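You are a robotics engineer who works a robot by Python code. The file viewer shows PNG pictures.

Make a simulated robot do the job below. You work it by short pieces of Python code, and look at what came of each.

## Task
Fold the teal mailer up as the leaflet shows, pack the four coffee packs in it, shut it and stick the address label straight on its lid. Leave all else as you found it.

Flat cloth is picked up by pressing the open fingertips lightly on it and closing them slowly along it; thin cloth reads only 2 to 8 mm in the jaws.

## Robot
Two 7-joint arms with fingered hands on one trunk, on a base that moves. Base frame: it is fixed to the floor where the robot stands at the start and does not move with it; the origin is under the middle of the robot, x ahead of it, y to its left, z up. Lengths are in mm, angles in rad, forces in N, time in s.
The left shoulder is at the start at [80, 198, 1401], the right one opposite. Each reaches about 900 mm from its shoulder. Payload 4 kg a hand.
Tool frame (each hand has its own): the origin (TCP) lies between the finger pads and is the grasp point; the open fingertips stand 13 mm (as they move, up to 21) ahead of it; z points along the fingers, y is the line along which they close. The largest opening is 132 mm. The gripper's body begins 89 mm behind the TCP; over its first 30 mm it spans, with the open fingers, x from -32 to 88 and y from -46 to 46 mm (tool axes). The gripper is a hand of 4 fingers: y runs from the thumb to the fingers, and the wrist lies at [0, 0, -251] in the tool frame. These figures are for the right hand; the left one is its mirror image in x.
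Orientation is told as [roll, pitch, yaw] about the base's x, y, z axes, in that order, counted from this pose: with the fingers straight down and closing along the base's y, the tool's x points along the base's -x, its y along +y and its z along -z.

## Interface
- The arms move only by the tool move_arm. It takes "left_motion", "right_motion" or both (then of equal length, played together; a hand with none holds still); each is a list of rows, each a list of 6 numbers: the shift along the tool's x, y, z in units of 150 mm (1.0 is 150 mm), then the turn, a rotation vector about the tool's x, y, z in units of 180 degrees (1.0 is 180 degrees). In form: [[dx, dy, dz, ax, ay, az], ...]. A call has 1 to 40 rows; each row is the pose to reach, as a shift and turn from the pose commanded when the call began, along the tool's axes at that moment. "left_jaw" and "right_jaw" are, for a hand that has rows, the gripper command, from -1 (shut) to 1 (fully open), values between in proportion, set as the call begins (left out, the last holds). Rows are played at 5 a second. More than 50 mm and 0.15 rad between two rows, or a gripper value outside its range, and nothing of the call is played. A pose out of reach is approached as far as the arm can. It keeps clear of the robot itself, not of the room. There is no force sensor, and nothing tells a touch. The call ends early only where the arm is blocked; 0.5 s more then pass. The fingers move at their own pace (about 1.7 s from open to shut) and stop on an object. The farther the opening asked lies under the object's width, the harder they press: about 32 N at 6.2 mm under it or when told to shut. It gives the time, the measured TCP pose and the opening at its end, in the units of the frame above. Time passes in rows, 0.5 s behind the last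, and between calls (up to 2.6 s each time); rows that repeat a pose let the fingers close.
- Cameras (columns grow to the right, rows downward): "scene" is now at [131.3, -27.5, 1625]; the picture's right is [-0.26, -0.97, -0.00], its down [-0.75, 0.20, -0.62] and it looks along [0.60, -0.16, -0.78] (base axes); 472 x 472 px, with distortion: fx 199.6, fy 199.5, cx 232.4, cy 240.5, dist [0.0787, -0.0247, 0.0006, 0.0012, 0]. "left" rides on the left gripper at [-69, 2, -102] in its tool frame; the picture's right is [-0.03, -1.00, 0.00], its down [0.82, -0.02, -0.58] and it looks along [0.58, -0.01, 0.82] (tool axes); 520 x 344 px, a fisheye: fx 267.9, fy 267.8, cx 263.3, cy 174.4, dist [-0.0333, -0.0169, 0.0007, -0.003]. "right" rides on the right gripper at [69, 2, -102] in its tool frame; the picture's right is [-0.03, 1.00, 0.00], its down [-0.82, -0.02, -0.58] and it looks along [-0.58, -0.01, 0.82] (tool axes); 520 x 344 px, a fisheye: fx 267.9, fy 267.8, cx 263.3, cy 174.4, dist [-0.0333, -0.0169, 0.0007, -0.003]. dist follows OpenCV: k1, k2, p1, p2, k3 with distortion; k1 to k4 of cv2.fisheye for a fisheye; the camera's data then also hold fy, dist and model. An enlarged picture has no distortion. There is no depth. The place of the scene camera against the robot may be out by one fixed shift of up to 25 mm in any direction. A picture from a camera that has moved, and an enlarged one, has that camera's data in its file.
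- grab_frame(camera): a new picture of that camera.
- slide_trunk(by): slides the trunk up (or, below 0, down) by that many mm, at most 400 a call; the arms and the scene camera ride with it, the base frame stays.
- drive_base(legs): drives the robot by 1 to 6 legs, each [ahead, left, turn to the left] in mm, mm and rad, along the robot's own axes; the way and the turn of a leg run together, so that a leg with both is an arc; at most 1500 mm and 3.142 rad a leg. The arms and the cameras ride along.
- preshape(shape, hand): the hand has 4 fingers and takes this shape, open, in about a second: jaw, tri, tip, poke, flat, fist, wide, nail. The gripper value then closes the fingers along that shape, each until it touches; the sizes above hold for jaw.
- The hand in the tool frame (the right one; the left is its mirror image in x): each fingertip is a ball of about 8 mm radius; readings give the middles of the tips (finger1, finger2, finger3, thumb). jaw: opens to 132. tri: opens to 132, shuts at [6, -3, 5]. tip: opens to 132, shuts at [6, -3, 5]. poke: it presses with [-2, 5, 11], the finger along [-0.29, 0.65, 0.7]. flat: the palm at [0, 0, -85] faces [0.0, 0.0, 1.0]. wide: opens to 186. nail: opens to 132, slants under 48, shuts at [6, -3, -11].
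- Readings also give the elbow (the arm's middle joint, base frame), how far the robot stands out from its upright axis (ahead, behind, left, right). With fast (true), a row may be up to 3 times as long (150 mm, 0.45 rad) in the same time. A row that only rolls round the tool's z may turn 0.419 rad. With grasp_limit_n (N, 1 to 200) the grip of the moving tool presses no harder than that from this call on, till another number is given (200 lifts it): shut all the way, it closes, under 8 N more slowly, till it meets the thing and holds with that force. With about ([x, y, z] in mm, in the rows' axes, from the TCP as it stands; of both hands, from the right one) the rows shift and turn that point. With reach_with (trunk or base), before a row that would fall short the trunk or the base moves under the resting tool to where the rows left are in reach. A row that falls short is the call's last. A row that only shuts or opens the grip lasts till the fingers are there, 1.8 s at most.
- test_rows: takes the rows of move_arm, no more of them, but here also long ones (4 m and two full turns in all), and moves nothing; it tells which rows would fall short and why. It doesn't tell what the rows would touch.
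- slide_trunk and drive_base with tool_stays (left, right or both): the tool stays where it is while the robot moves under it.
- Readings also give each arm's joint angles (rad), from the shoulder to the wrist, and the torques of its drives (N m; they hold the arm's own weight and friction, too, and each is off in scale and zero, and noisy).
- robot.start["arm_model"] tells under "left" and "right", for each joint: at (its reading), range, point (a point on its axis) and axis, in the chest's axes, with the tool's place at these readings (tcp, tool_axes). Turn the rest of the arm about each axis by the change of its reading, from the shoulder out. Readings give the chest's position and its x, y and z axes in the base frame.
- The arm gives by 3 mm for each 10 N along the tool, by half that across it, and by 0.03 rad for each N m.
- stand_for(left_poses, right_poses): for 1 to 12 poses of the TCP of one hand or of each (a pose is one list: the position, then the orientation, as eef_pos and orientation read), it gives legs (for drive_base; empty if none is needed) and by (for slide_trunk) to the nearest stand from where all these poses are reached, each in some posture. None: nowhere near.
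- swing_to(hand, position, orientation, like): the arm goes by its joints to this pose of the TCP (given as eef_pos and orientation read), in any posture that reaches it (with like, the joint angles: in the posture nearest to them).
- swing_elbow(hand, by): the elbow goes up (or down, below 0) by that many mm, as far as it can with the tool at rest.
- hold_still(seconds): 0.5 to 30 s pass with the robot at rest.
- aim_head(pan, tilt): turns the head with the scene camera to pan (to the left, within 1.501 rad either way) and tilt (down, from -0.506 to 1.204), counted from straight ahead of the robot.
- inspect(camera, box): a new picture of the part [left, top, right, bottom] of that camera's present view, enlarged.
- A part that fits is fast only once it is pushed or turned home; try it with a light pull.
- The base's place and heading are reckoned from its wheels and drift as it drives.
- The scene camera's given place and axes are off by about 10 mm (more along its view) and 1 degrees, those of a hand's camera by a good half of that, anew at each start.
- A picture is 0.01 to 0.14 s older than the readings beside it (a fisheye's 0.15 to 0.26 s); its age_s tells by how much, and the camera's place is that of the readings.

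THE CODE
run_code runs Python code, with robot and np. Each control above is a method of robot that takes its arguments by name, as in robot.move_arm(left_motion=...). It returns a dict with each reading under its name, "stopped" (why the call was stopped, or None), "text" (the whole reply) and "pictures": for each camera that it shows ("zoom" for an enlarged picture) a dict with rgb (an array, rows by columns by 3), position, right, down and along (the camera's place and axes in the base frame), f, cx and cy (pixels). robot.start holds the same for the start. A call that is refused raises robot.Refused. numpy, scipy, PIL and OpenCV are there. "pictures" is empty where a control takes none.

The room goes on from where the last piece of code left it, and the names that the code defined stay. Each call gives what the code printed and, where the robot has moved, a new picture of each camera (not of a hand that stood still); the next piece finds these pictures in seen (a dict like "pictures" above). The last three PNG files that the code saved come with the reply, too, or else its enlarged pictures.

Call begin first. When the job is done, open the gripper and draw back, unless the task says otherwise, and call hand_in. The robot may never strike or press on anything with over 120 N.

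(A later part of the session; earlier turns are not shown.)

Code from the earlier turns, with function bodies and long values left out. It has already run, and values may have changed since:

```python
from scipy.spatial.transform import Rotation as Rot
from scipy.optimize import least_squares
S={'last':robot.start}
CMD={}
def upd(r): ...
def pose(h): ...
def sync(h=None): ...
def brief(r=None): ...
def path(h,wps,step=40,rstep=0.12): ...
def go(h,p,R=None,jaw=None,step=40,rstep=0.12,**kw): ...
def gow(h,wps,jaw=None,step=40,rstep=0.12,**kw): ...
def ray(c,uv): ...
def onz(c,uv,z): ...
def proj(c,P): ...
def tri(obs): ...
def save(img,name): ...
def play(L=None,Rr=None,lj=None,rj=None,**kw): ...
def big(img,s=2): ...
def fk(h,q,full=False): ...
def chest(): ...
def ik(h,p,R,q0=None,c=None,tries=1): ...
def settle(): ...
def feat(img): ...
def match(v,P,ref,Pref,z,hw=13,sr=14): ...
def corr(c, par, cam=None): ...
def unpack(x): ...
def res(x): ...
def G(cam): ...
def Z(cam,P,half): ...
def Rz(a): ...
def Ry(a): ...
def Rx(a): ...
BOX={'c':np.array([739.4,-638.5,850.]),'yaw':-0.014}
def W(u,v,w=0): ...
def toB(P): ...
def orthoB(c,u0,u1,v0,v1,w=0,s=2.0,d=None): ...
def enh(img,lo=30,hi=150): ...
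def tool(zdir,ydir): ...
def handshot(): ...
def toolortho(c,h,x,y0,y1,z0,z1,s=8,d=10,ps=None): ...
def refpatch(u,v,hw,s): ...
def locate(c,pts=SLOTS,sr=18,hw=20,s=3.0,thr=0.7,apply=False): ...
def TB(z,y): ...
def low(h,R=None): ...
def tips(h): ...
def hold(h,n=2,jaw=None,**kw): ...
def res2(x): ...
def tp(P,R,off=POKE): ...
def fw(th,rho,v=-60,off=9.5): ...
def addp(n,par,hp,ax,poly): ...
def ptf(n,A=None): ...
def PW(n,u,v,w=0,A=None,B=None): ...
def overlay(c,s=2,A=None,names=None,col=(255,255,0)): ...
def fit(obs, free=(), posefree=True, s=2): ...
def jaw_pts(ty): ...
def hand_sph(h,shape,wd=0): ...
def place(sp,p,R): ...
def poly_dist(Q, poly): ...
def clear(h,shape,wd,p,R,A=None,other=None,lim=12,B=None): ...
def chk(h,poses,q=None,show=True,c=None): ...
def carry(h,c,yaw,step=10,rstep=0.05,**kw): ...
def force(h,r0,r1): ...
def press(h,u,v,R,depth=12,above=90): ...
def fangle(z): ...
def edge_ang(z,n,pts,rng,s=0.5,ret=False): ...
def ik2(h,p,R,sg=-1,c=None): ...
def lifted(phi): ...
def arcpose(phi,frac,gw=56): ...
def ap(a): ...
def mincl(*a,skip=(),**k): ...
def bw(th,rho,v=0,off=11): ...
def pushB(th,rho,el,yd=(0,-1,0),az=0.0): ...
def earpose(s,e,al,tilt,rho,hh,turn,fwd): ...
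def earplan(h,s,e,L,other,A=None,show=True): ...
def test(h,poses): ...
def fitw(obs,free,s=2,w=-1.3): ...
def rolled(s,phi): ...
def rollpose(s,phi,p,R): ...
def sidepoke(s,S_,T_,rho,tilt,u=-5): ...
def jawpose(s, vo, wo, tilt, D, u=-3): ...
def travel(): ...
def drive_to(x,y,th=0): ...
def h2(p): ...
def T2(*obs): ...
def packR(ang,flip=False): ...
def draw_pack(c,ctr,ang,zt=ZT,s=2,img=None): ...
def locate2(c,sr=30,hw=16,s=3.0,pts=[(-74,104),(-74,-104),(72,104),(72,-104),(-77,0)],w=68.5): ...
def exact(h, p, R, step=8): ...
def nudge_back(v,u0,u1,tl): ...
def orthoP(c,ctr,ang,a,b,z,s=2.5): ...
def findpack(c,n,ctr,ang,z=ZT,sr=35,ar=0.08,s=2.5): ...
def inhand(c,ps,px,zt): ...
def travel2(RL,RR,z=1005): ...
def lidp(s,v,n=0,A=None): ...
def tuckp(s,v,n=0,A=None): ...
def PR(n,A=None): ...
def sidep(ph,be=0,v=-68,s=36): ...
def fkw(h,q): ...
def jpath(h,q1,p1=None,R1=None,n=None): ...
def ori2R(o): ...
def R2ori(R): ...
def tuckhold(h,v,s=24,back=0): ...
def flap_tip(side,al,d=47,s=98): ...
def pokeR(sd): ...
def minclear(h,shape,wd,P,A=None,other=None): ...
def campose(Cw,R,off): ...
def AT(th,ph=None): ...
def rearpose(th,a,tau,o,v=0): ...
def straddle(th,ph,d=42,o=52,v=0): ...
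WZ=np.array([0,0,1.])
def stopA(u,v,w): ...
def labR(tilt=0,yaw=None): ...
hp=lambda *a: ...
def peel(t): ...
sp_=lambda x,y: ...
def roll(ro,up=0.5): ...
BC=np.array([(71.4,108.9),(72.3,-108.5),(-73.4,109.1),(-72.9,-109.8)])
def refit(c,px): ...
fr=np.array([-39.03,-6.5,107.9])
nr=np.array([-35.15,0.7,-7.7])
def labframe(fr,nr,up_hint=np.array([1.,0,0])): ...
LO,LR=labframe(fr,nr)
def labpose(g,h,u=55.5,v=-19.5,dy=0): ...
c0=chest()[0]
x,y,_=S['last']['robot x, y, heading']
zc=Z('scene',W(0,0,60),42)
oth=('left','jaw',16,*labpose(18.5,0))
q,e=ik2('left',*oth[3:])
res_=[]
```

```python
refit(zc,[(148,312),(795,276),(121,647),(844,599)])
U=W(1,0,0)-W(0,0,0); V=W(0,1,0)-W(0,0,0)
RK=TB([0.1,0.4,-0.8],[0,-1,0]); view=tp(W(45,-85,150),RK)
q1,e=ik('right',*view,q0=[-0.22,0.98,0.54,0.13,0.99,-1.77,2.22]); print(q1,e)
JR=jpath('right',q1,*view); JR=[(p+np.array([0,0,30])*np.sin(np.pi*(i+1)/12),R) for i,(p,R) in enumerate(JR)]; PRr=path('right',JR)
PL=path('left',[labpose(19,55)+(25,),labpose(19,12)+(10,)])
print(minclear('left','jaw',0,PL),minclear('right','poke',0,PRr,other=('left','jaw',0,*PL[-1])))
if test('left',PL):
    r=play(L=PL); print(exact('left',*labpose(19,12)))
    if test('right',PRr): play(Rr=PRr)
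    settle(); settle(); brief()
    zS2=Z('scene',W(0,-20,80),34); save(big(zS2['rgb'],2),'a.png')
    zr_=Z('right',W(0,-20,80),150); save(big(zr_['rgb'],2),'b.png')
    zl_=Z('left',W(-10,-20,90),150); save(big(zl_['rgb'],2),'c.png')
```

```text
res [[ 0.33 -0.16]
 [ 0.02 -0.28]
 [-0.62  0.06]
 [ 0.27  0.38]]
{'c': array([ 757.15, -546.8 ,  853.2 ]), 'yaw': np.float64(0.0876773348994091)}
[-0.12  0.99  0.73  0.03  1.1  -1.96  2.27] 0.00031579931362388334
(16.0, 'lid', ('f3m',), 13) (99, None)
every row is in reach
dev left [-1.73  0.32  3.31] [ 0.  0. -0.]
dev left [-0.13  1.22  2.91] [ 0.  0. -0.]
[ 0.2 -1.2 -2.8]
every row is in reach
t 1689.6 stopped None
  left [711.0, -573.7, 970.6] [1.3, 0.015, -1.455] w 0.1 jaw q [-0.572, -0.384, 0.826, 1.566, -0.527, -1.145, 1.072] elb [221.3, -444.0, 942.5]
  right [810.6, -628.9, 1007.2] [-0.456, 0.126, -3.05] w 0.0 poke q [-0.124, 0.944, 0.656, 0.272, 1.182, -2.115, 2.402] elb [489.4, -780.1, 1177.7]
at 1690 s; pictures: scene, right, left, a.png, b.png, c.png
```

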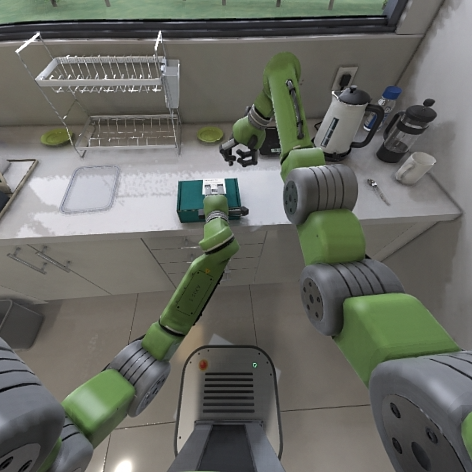

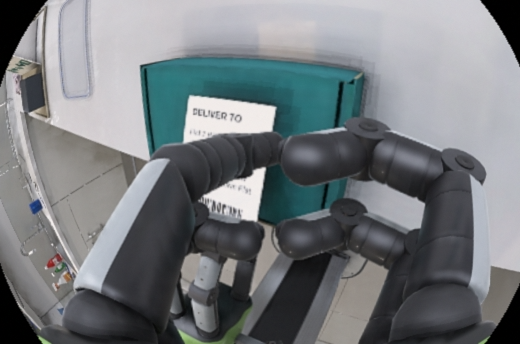

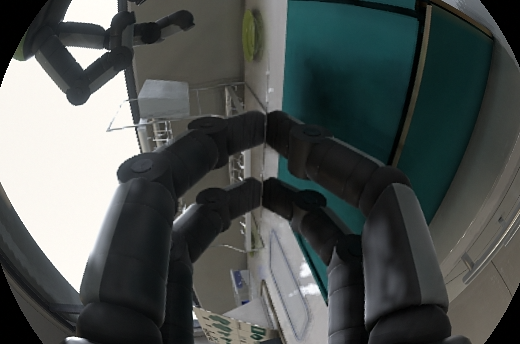

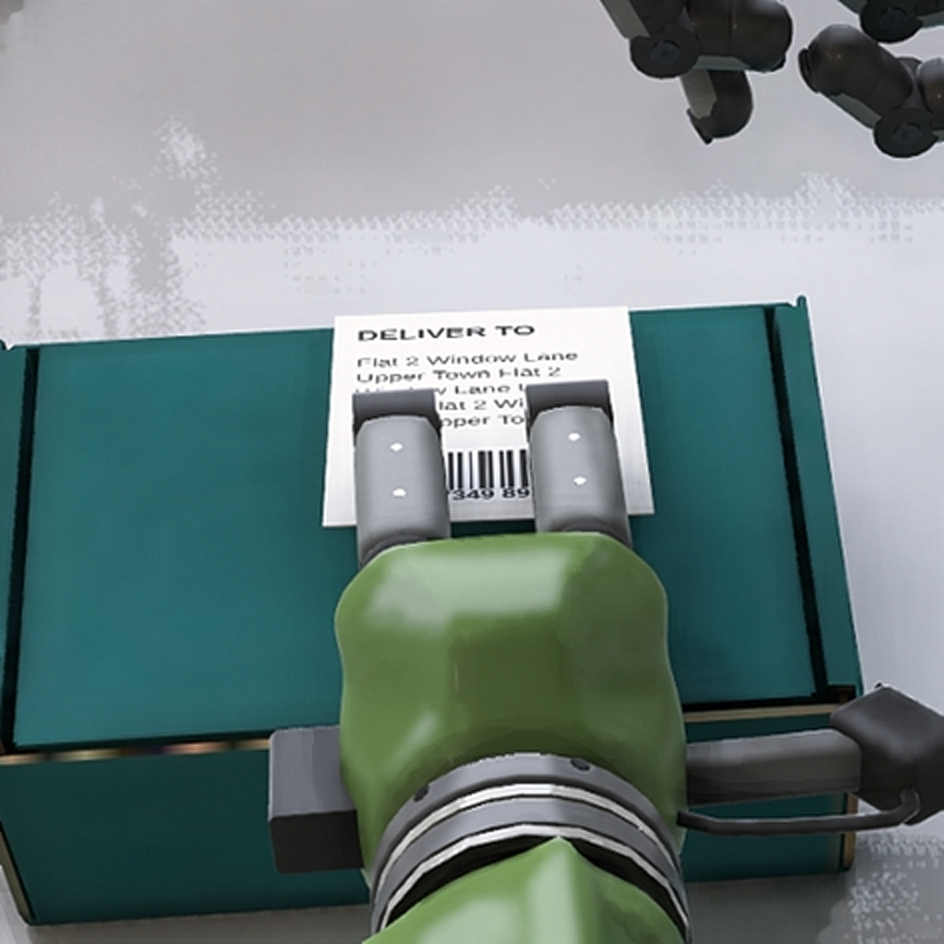

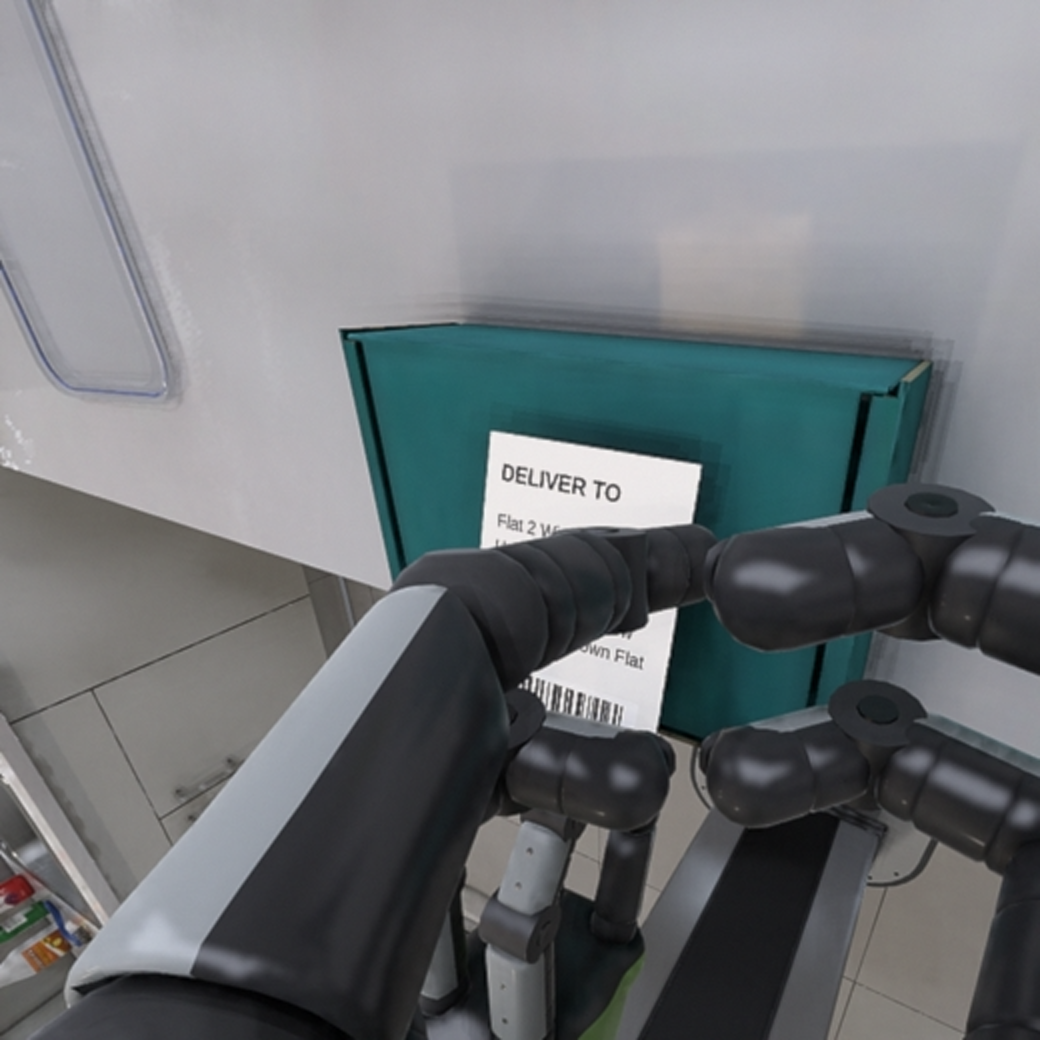

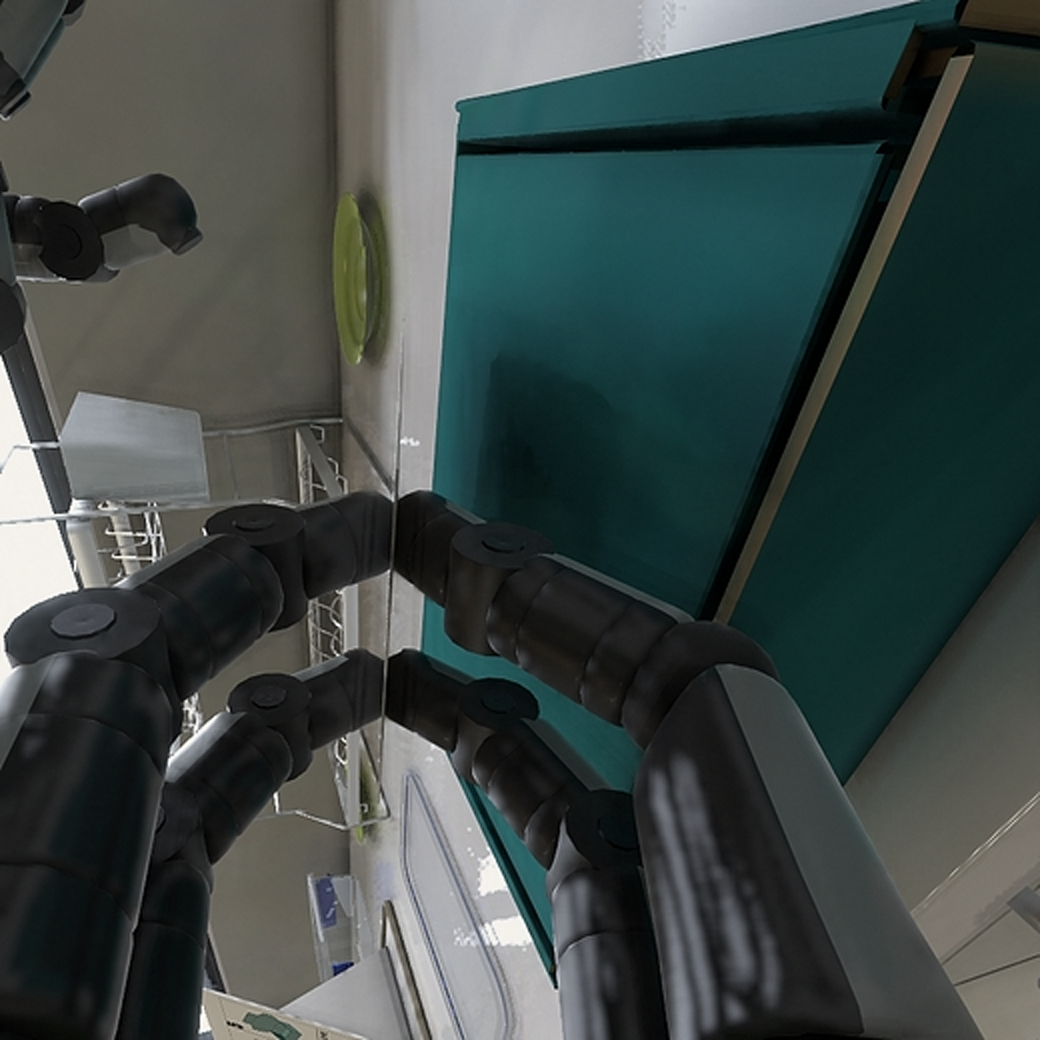

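```python
LW,LL=76.4,114.5
cor=np.array([[0,LW/2,0],[0,-LW/2,0],[-LL,LW/2,0],[-LL,-LW/2,0]])
def fitlab(obs,x0=[55,-19,82,0,0.33,0]):
    def pts(x): return np.array([W(*(x[:3]+Rot.from_euler('xyz',x[3:]).as_matrix()@k)) for k in cor])
    def f(x):
        P=pts(x); return np.concatenate([(proj(c,P[i])[0]-hp(*px))*np.linalg.norm(P[i]-c['position'])/c['f'] for c,i,px in obs])
    so=least_squares(f,np.array(x0,float)); print('res mm',so.fun); print('far mid',so.x[:3],'roll,pitch,yaw deg',np.degrees(so.x[3:])); print(toB(pts(so.x))); return so.x
obs=[(zS2,0,(335,316)),(zS2,1,(627,307)),(zS2,2,(322,525)),(zS2,3,(654,513)),(zr_,0,(491,431)),(zr_,1,(701,465))]
xl=fitlab(obs)
X,e=tri([(zS2,hp(802,297)),(zr_,hp(902,381))]); print('box corner',toB(X),e, toB(tri([(zS2,hp(802,297)),(zl_,hp(457,104))])[0]))
print(toB(onz(zr_,hp(341,329),853.2+69.5)),toB(onz(zr_,hp(902,381),853.2+69.5)))
P=np.array([W(*(xl[:3]+Rot.from_euler('xyz',xl[3:]).as_matrix()@k)) for k in cor]); print((proj(zl_,P)+0.5)*2-0.5)
```

```text
res mm [ 0.27  0.28  0.6   0.23 -0.04 -0.    0.16  0.   -0.36 -0.3  -0.68 -0.07]
far mid [ 49.96 -21.99  89.44] roll,pitch,yaw deg [ 1.15 17.34 -0.23]
[[ 50.35  16.2   90.17]
 [ 49.58 -60.18  88.71]
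 [-58.95  16.65 124.29]
 [-59.72 -59.73 122.82]]
box corner [  74.85 -109.12   67.4 ] [0.3, 0.3] [  78.3  -110.54   64.63]
[[ 74.99 105.67  69.5 ]] [[  75.04 -109.7    69.5 ]]
[[387.17 552.1 ]
 [398.63 324.16]
 [368.17 804.45]
 [381.3  479.55]]
at 1690 s; pictures: none, as the robot has not moved
```

```python
print((proj(zl_,[W(72.3,-109.5,69.5),W(69.5,-95,70),W(69.5,0,70),W(69.5,20,70),W(-72,-97.5,69)])+0.5)*2-0.5)
print((proj(zS2,[W(72.3,-108.5,69.5),W(-72.9,-109.8,69.5)])+0.5)*2-0.5)
def fitlab2(obs,lines,x0):
    def pts(x): return np.array([W(*(x[:3]+Rot.from_euler('xyz',x[3:]).as_matrix()@k)) for k in cor])
    def f(x):
        P=pts(x); r_=[(proj(c,P[i])[0]-hp(*px))*np.linalg.norm(P[i]-c['position'])/c['f'] for c,i,px in obs]
        for c,a,b,idx in lines:
            n=np.cross(ray(c,hp(*a))[0],ray(c,hp(*b))[0]); n/=np.linalg.norm(n); r_.append(np.array([(P[i]-c['position'])@n for i in idx]))
        return np.concatenate(r_)
    so=least_squares(f,np.array(x0,float)); print('res mm',so.fun); print('far mid',so.x[:3],'roll,pitch,yaw deg',np.degrees(so.x[3:])); print(toB(pts(so.x))); return so.x
xl2=fitlab2(obs[:4],[(zl_,(403,320),(383,815),(0,1,2,3))],xl)
save(enh(big(zl_['rgb'],2)[280:860,330:480]),'a.png')
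print(toB(tips('left')))
```

```text
[[447.82 112.71]
 [445.35 177.15]
 [425.64 485.42]
 [422.64 532.29]
 [862.35 171.9 ]]
[[802.07 297.53]
 [865.79 698.56]]
res mm [ 0.21  0.24 -0.04 -0.39  0.17  0.37 -0.35 -0.17  0.23 -0.36  0.39 -0.2 ]
far mid [ 54.23 -21.58  86.19] roll,pitch,yaw deg [ 0.76 16.9  -0.16]
[[ 54.48  16.62  86.68]
 [ 53.97 -59.78  85.71]
 [-55.07  16.93 119.97]
 [-55.58 -59.46 119.  ]]
[[-43.17 -40.68 120.82]
 [-43.58  -4.9  122.75]
 [-45.89  -4.9  112.18]
 [-44.93 -40.09 111.56]]
at 1690 s; pictures: a.png
```

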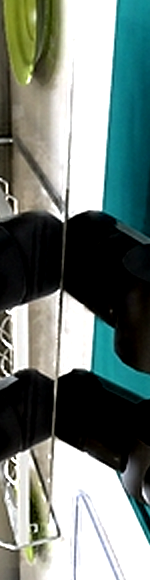

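```python
p,R=pose('left'); LR=R.T@Rz(BOX['yaw'])@Rot.from_euler('xyz',xl2[3:]).as_matrix(); LO=R.T@(W(*xl2[:3])-p); print(LO,LR)
def labp(h,g=20.5): return labpose(g,h-2.8,u=58.3)
print([clear('left','jaw',0,*labp(h),B=dict(BOX,c=W(3,0,-2.5))) for h in(4,0)])
go('left',*labp(11),step=3,rstep=0.03); settle()
print(exact('left',*labp(4.5),step=2)); settle(); print(pose('left')[0]-labp(4.5)[0], Rot.from_matrix(pose('left')[1]@labp(4.5)[1].T).as_rotvec())
zS2=Z('scene',W(0,-20,80),34); save(big(zS2['rgb'],2),'a.png')
zr_=Z('right',W(50,-20,72),70); save(big(zr_['rgb'],2),'b.png')
zl_=Z('left',W(40,-50,75),70); save(enh(big(zl_['rgb'],2)),'c.png')
```

```text
[ -2.17  -2.61 107.15] [[-0.03  1.   -0.01]
 [-0.02  0.01  1.  ]
 [ 1.    0.03  0.02]]
[{'lid': (11.5, 'f3m')}, {'F': (8.7, 'f3m'), 'lid': (7.5, 'f3m'), 'tuck': (10.0, 'f3m')}]
[ 1.1 -0.8  0.2]
[ 0.54 -1.23  0.2 ] [0. 0. 0.]
at 1694 s; pictures: scene, left, a.png, b.png, c.png
```

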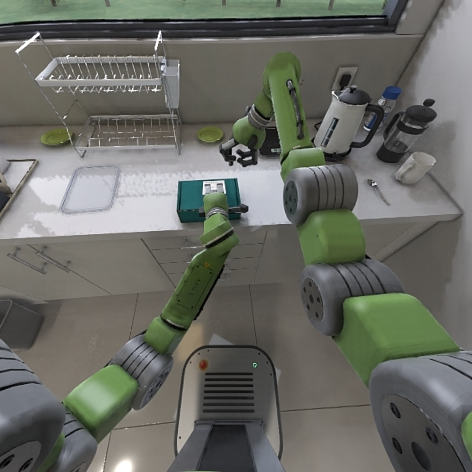

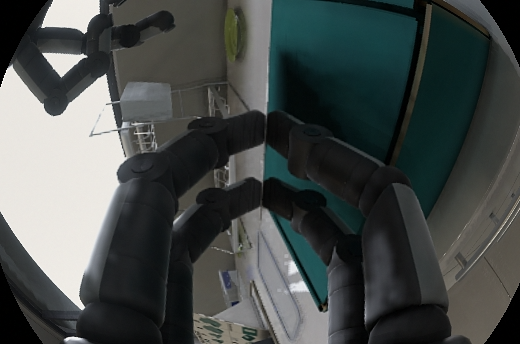

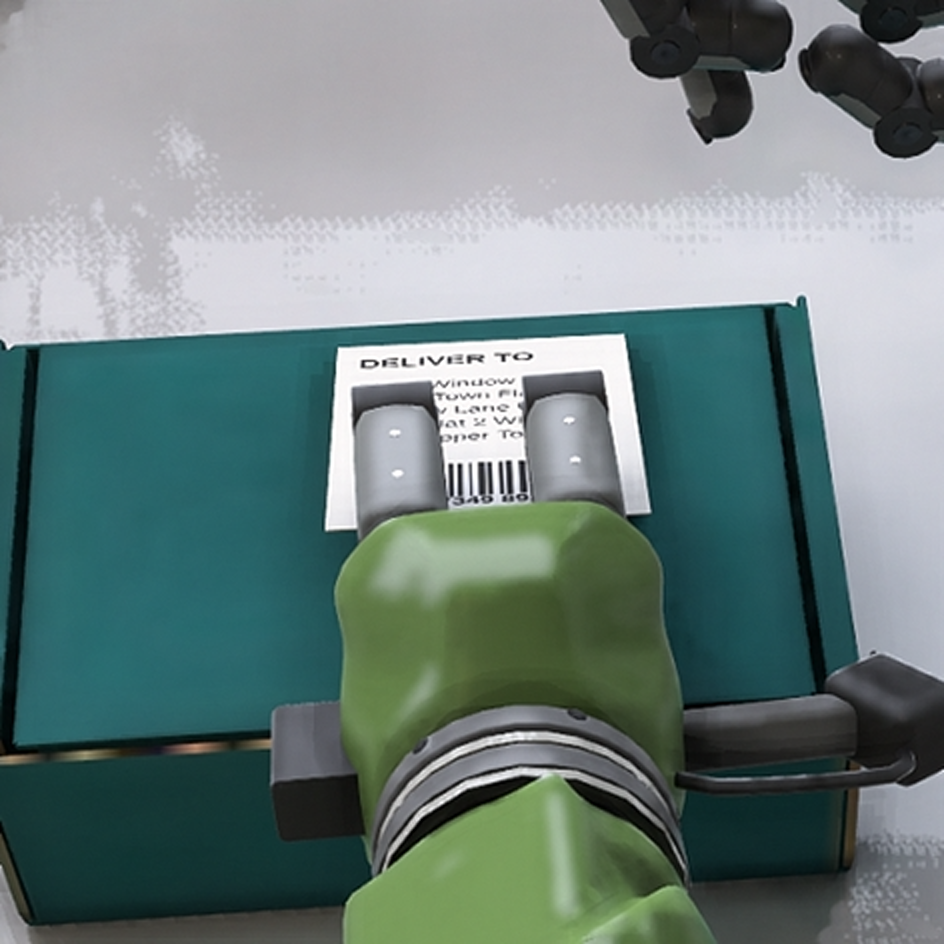

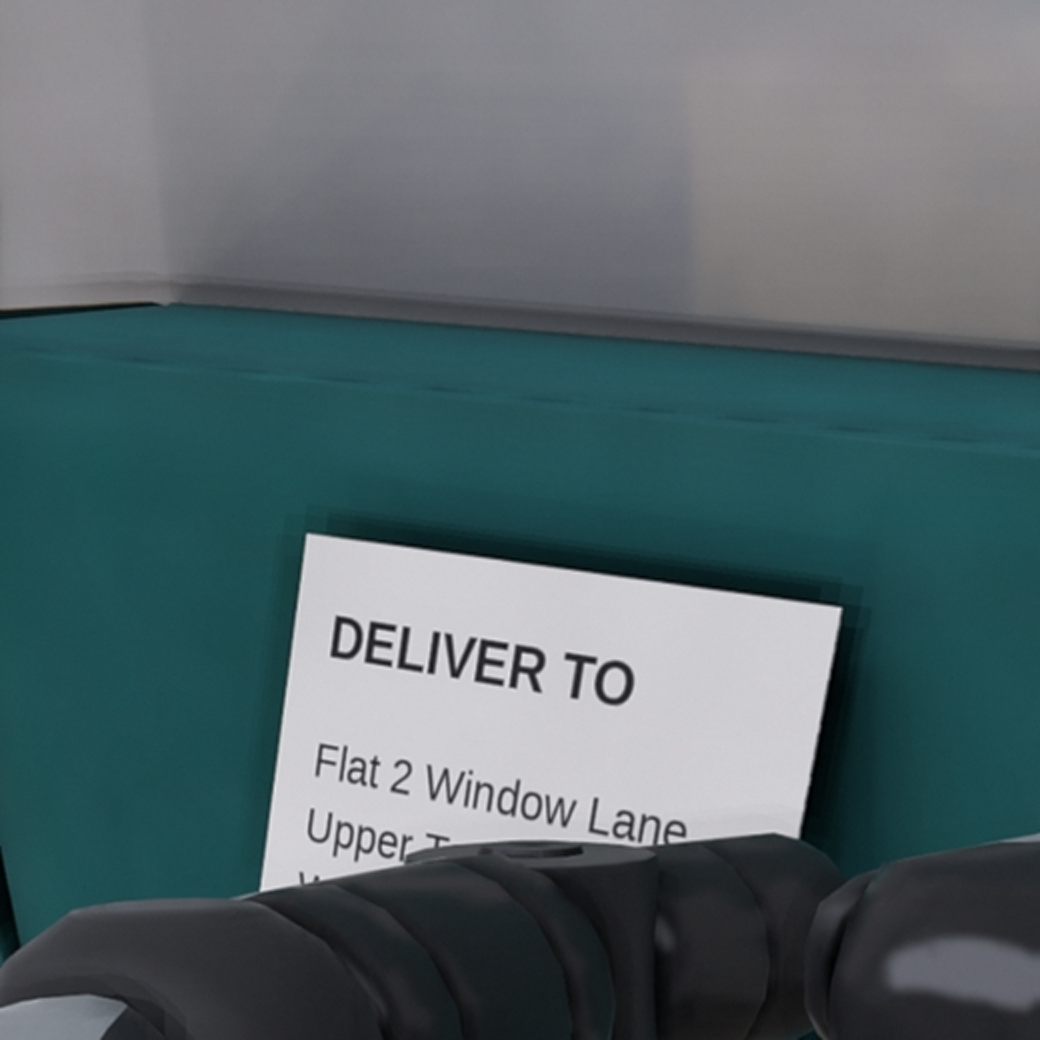

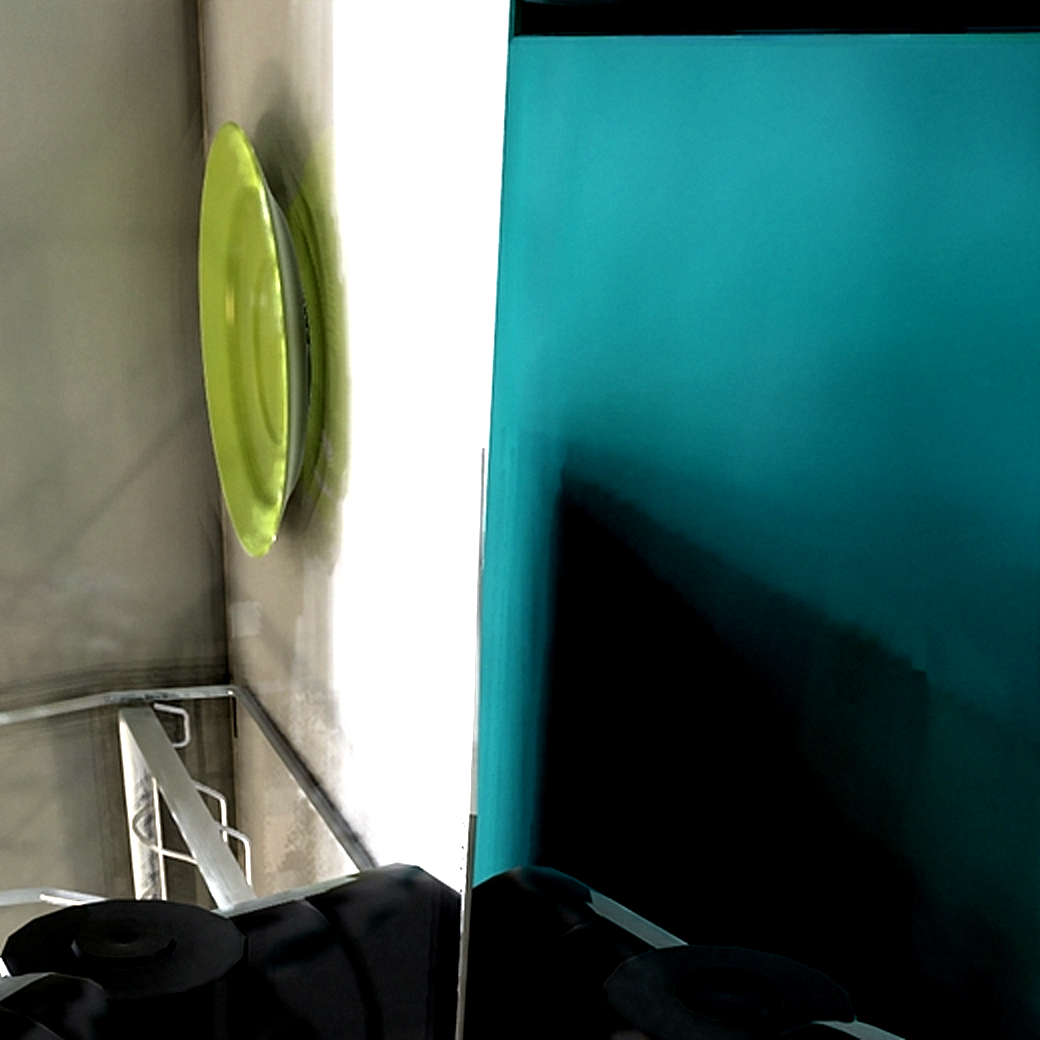

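```python
Q=toB(onz(zS2,np.array([hp(337,347),hp(624,334)]),853.2+75.5)); print(Q,Q.mean(0),np.degrees(np.arctan2(Q[1,0]-Q[0,0],Q[0,1]-Q[1,1])))
Q2=toB(onz(zS2,np.array([hp(325,530),hp(651,513)]),853.2+75.5+40.1)); print(Q2,Q2.mean(0)); d=Q.mean(0)-Q2.mean(0); print(np.degrees(np.arctan2(d[1],d[0])))
dv=np.clip(-19.5-Q.mean(0)[1],-3,3); print(dv)
p,R=CMD['left']; r0=S['last']
gow('left',[(p+V*dv-WZ*1.5,R,1.5),(p+V*dv-WZ*7.5,R,1.5)]); settle(); print(pose('left')[0]-CMD['left'][0],force('left',r0,S['last']))
zS2=Z('scene',W(0,-20,80),34); save(big(zS2['rgb'],2),'a.png')
zr_=Z('right',W(50,-20,72),70); save(big(zr_['rgb'],2),'b.png')
zl_=Z('left',W(40,-50,75),70); save(big(zl_['rgb'],2),'c.png')
```

```text
[[ 55.71  17.58  75.5 ]
 [ 54.75 -58.77  75.5 ]] [ 55.23 -20.6   75.5 ] -0.7204717201200145
[[-51.83  16.91 115.6 ]
 [-52.38 -59.24 115.6 ]] [-52.1  -21.16 115.6 ]
0.30274947770822935
1.0967350178340034
[ 2.33 -1.82  0.1 ] [-0.13 -0.04 -0.5 ]
at 1696 s; pictures: scene, left, a.png, b.png, c.png
```

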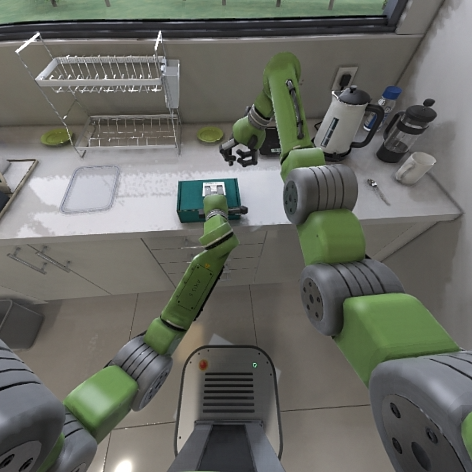

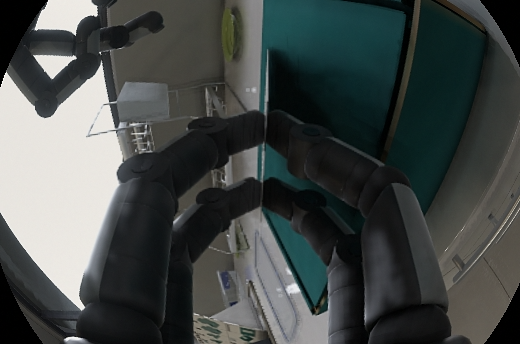

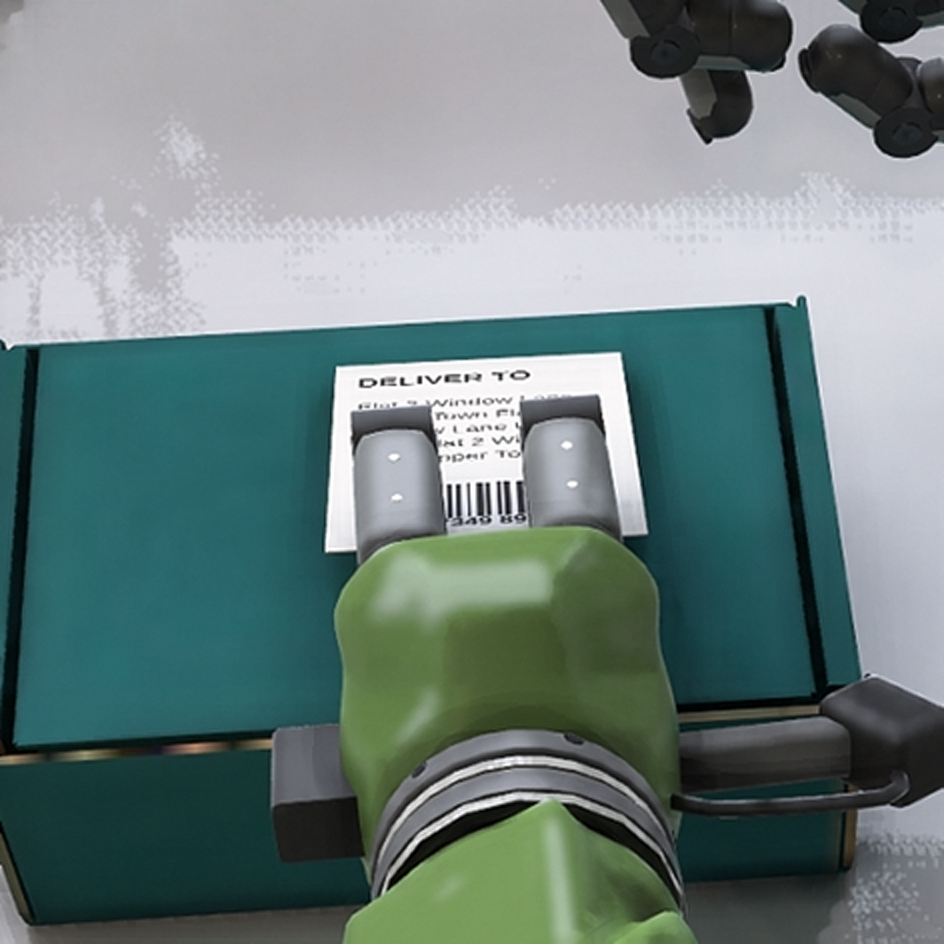

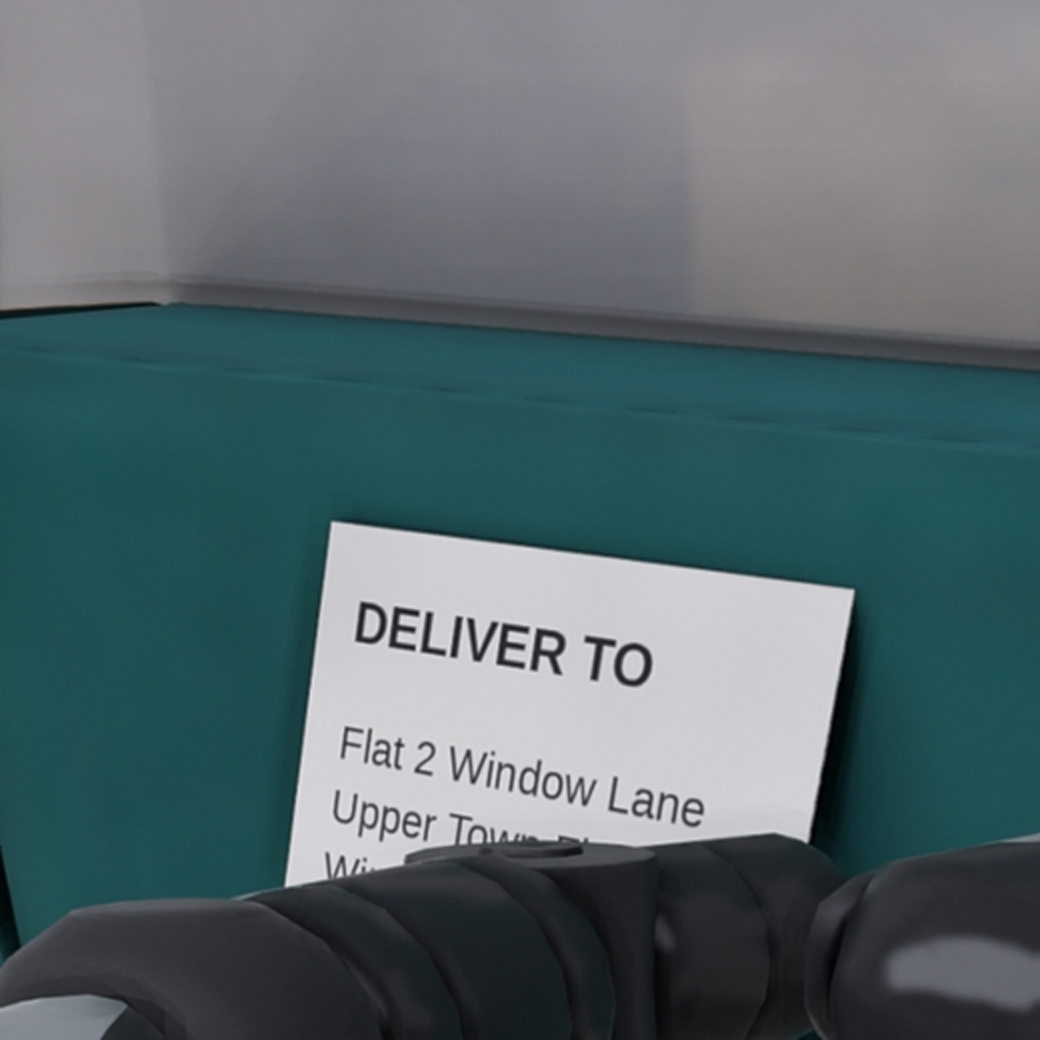

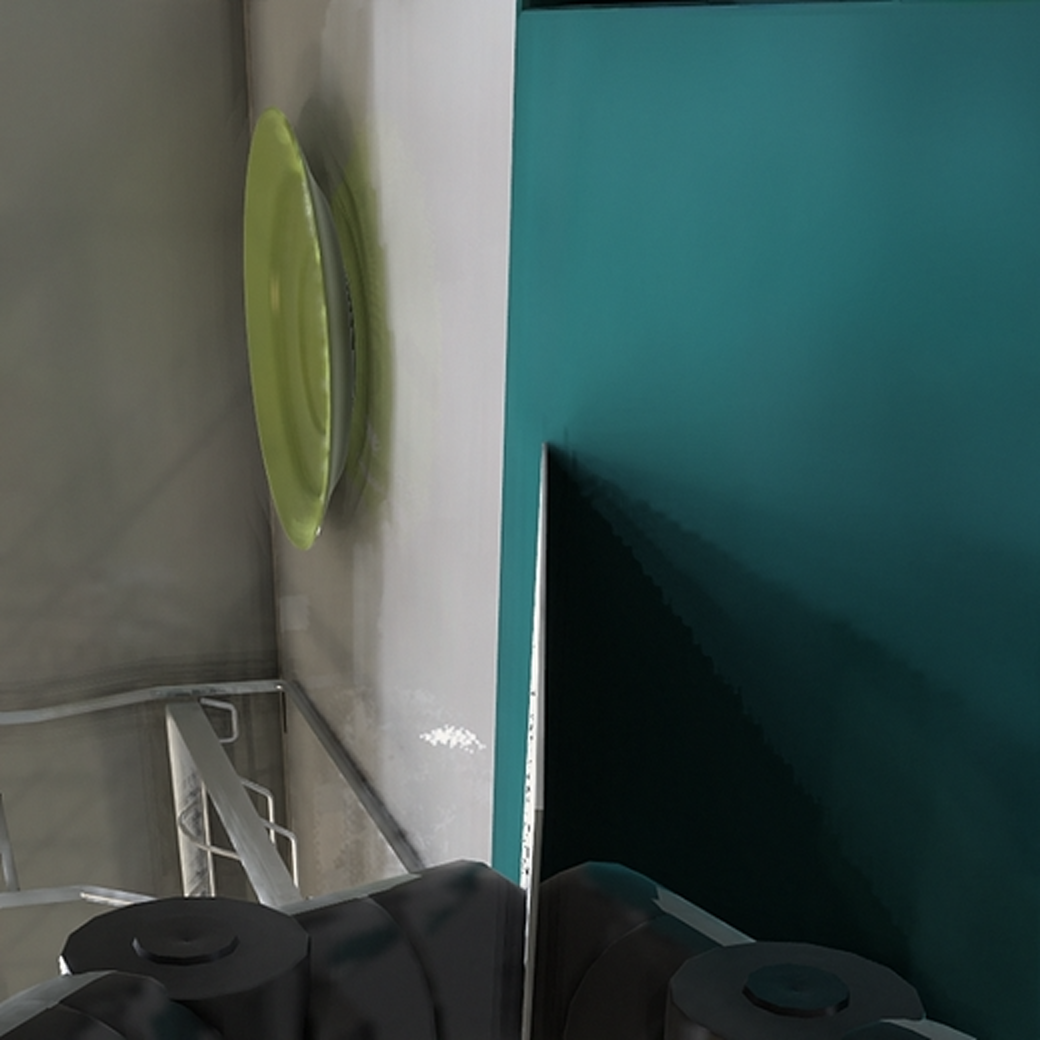

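```python
Q=toB(onz(zS2,np.array([hp(335,366),hp(621,352)]),853.2+69.8)); print(Q,Q.mean(0),np.degrees(np.arctan2(Q[1,0]-Q[0,0],Q[0,1]-Q[1,1])))
wp=[tp(W(52,-25,110),RK)+(15,),tp(W(52,-19.5,86),RK)+(5,)]
P=path('right',wp+[tp(W(52,-19.5,77),RK)])
print(minclear('right','poke',0,P[:-1],other=('left','jaw',0,*CMD['left'])))
if test('right',P):
    gow('right',wp); print(exact('right',*wp[-1][:2])); settle(); print(toB(tips('right'))[3])
    zl_=Z('left',W(45,-30,78),50); save(big(zl_['rgb'],2),'a.png')
    zr_=Z('right',W(50,-20,72),70); save(big(zr_['rgb'],2),'b.png')
    zS2=Z('scene',W(30,-20,80),22); save(big(zS2['rgb'],2),'c.png')
```

```text
[[ 54.79  18.78  69.8 ]
 [ 54.2  -57.77  69.8 ]] [ 54.5  -19.49  69.8 ] -0.4430495096808699
(6.6, 'lid', ('f3d',), 9)
every row is in reach
[-1.4  0.5 -0.8]
[ 52.52 -19.53  85.2 ]
at 1701 s; pictures: scene, right, a.png, b.png, c.png
```

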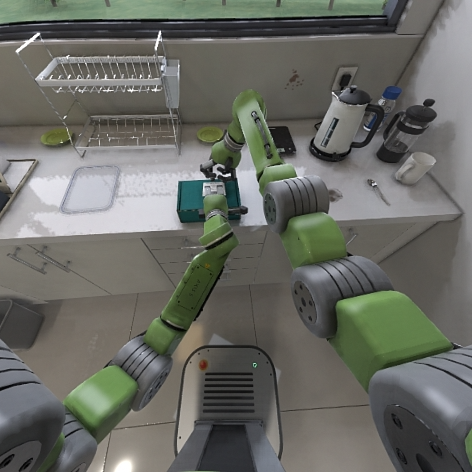

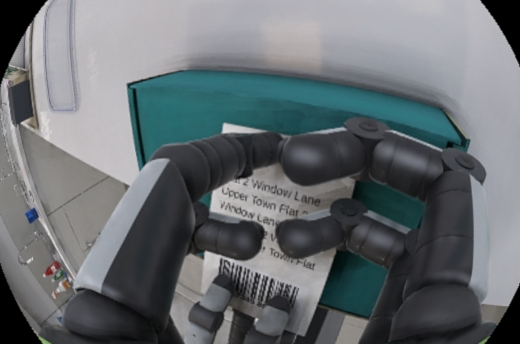

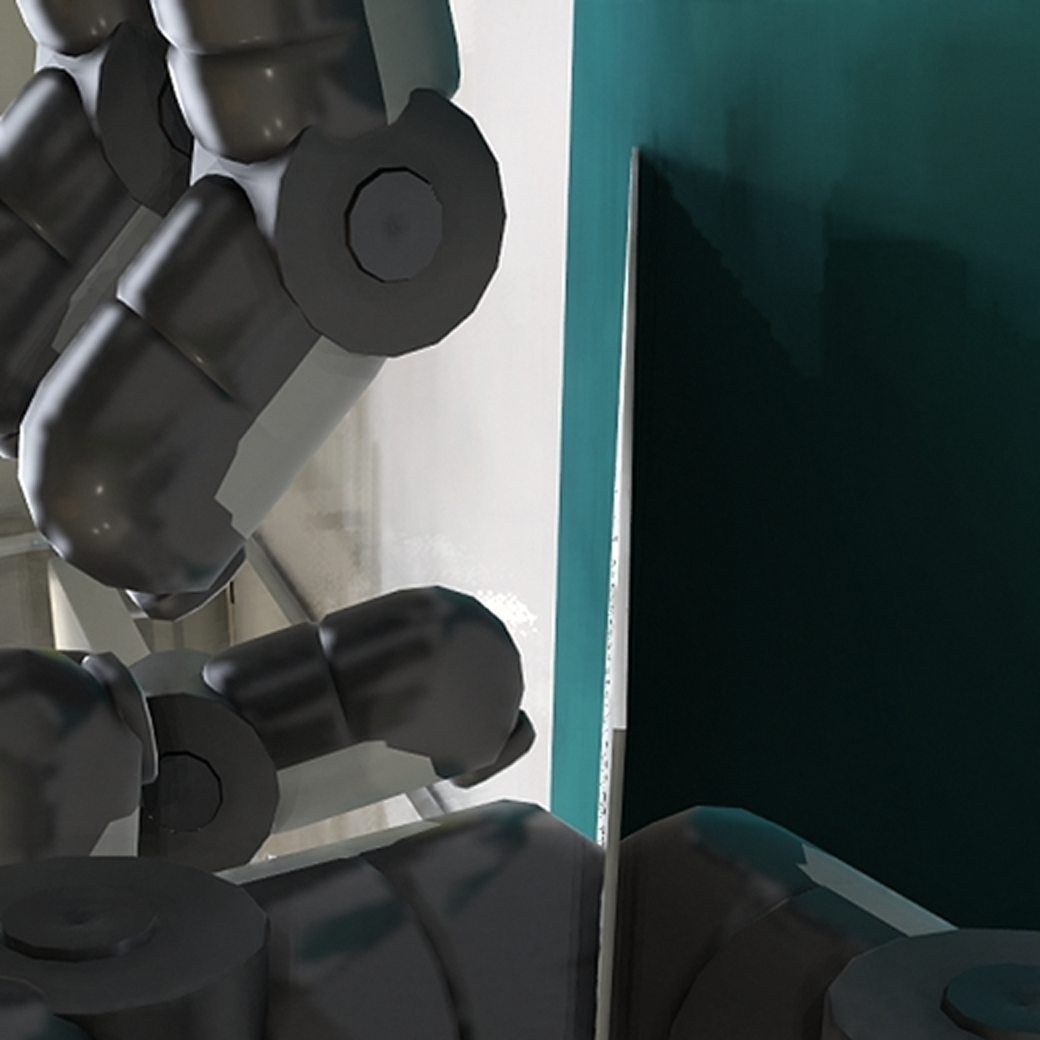

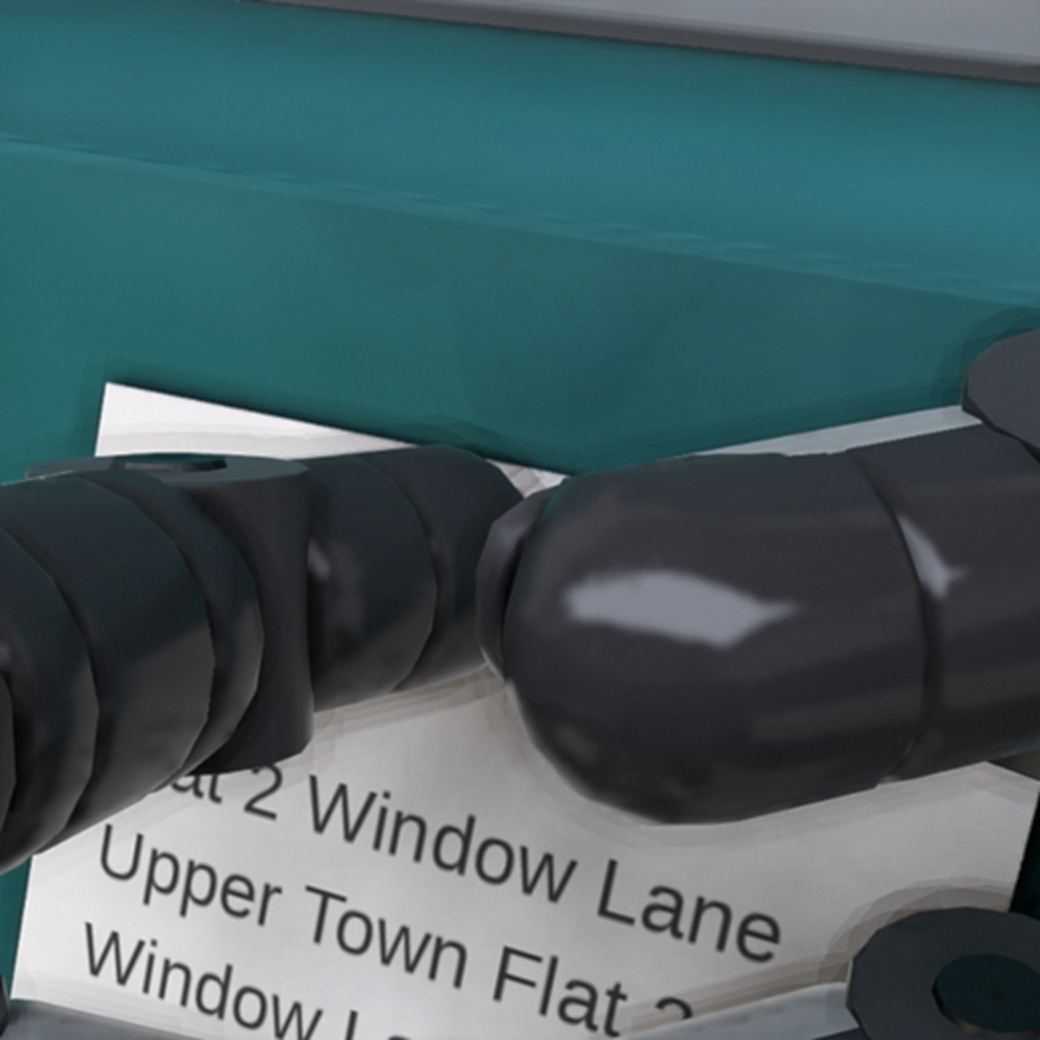

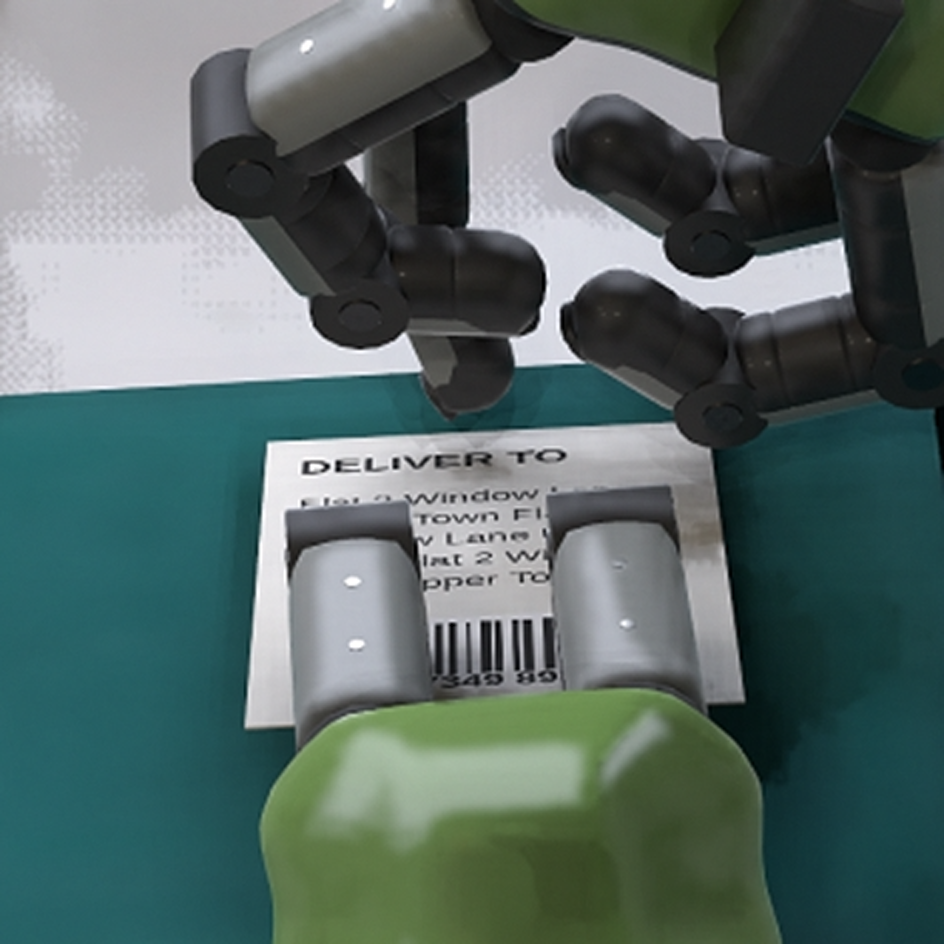

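```python
print(toB(tri([(zS2,hp(468,366)),(zl_,hp(437,675))])[0]), toB(tri([(zS2,hp(706,421)),(zl_,hp(636,146))])[0]), toB(onz(zS2,hp(268,441),853.2+67.5)))
print(toB(onz(zr_,np.array([hp(106,382),hp(572,476)]),853.2+69.3)))
```

```text
[ 55.81 -18.15  82.68] [ 58.31 -58.67  65.53] [[56.8  17.85 67.5 ]]
[[ 55.64  16.46  69.3 ]
 [ 55.68 -23.54  69.3 ]]
at 1701 s; pictures: none, as the robot has not moved
```

```python
exact('right',*tp(W(49.3,-20.5,84),RK),step=3); settle(); r0=S['last']
for w in (80,78,76.8):
    go('right',*tp(W(49.3,-20.5,w),RK),step=1.5); settle(); print(w,toB(tips('right'))[3],force('right',r0,S['last']))
zl_=Z('left',W(45,-30,78),50); save(big(zl_['rgb'],2),'a.png')
zS2=Z('scene',W(30,-20,80),22); save(big(zS2['rgb'],2),'c.png')
```

```text
80 [ 50.08 -21.11  80.  ] [-1.13  0.83 -2.63]
78 [ 50.06 -21.41  79.91] [-1.48  1.09 -5.2 ]
dev right [-0.04 -0.51  2.99] [-0.   -0.01  0.  ]
76.8 [ 49.28 -20.88  79.96] [-2.9  0.7 -7. ]
at 1707 s; pictures: scene, right, a.png, c.png
```

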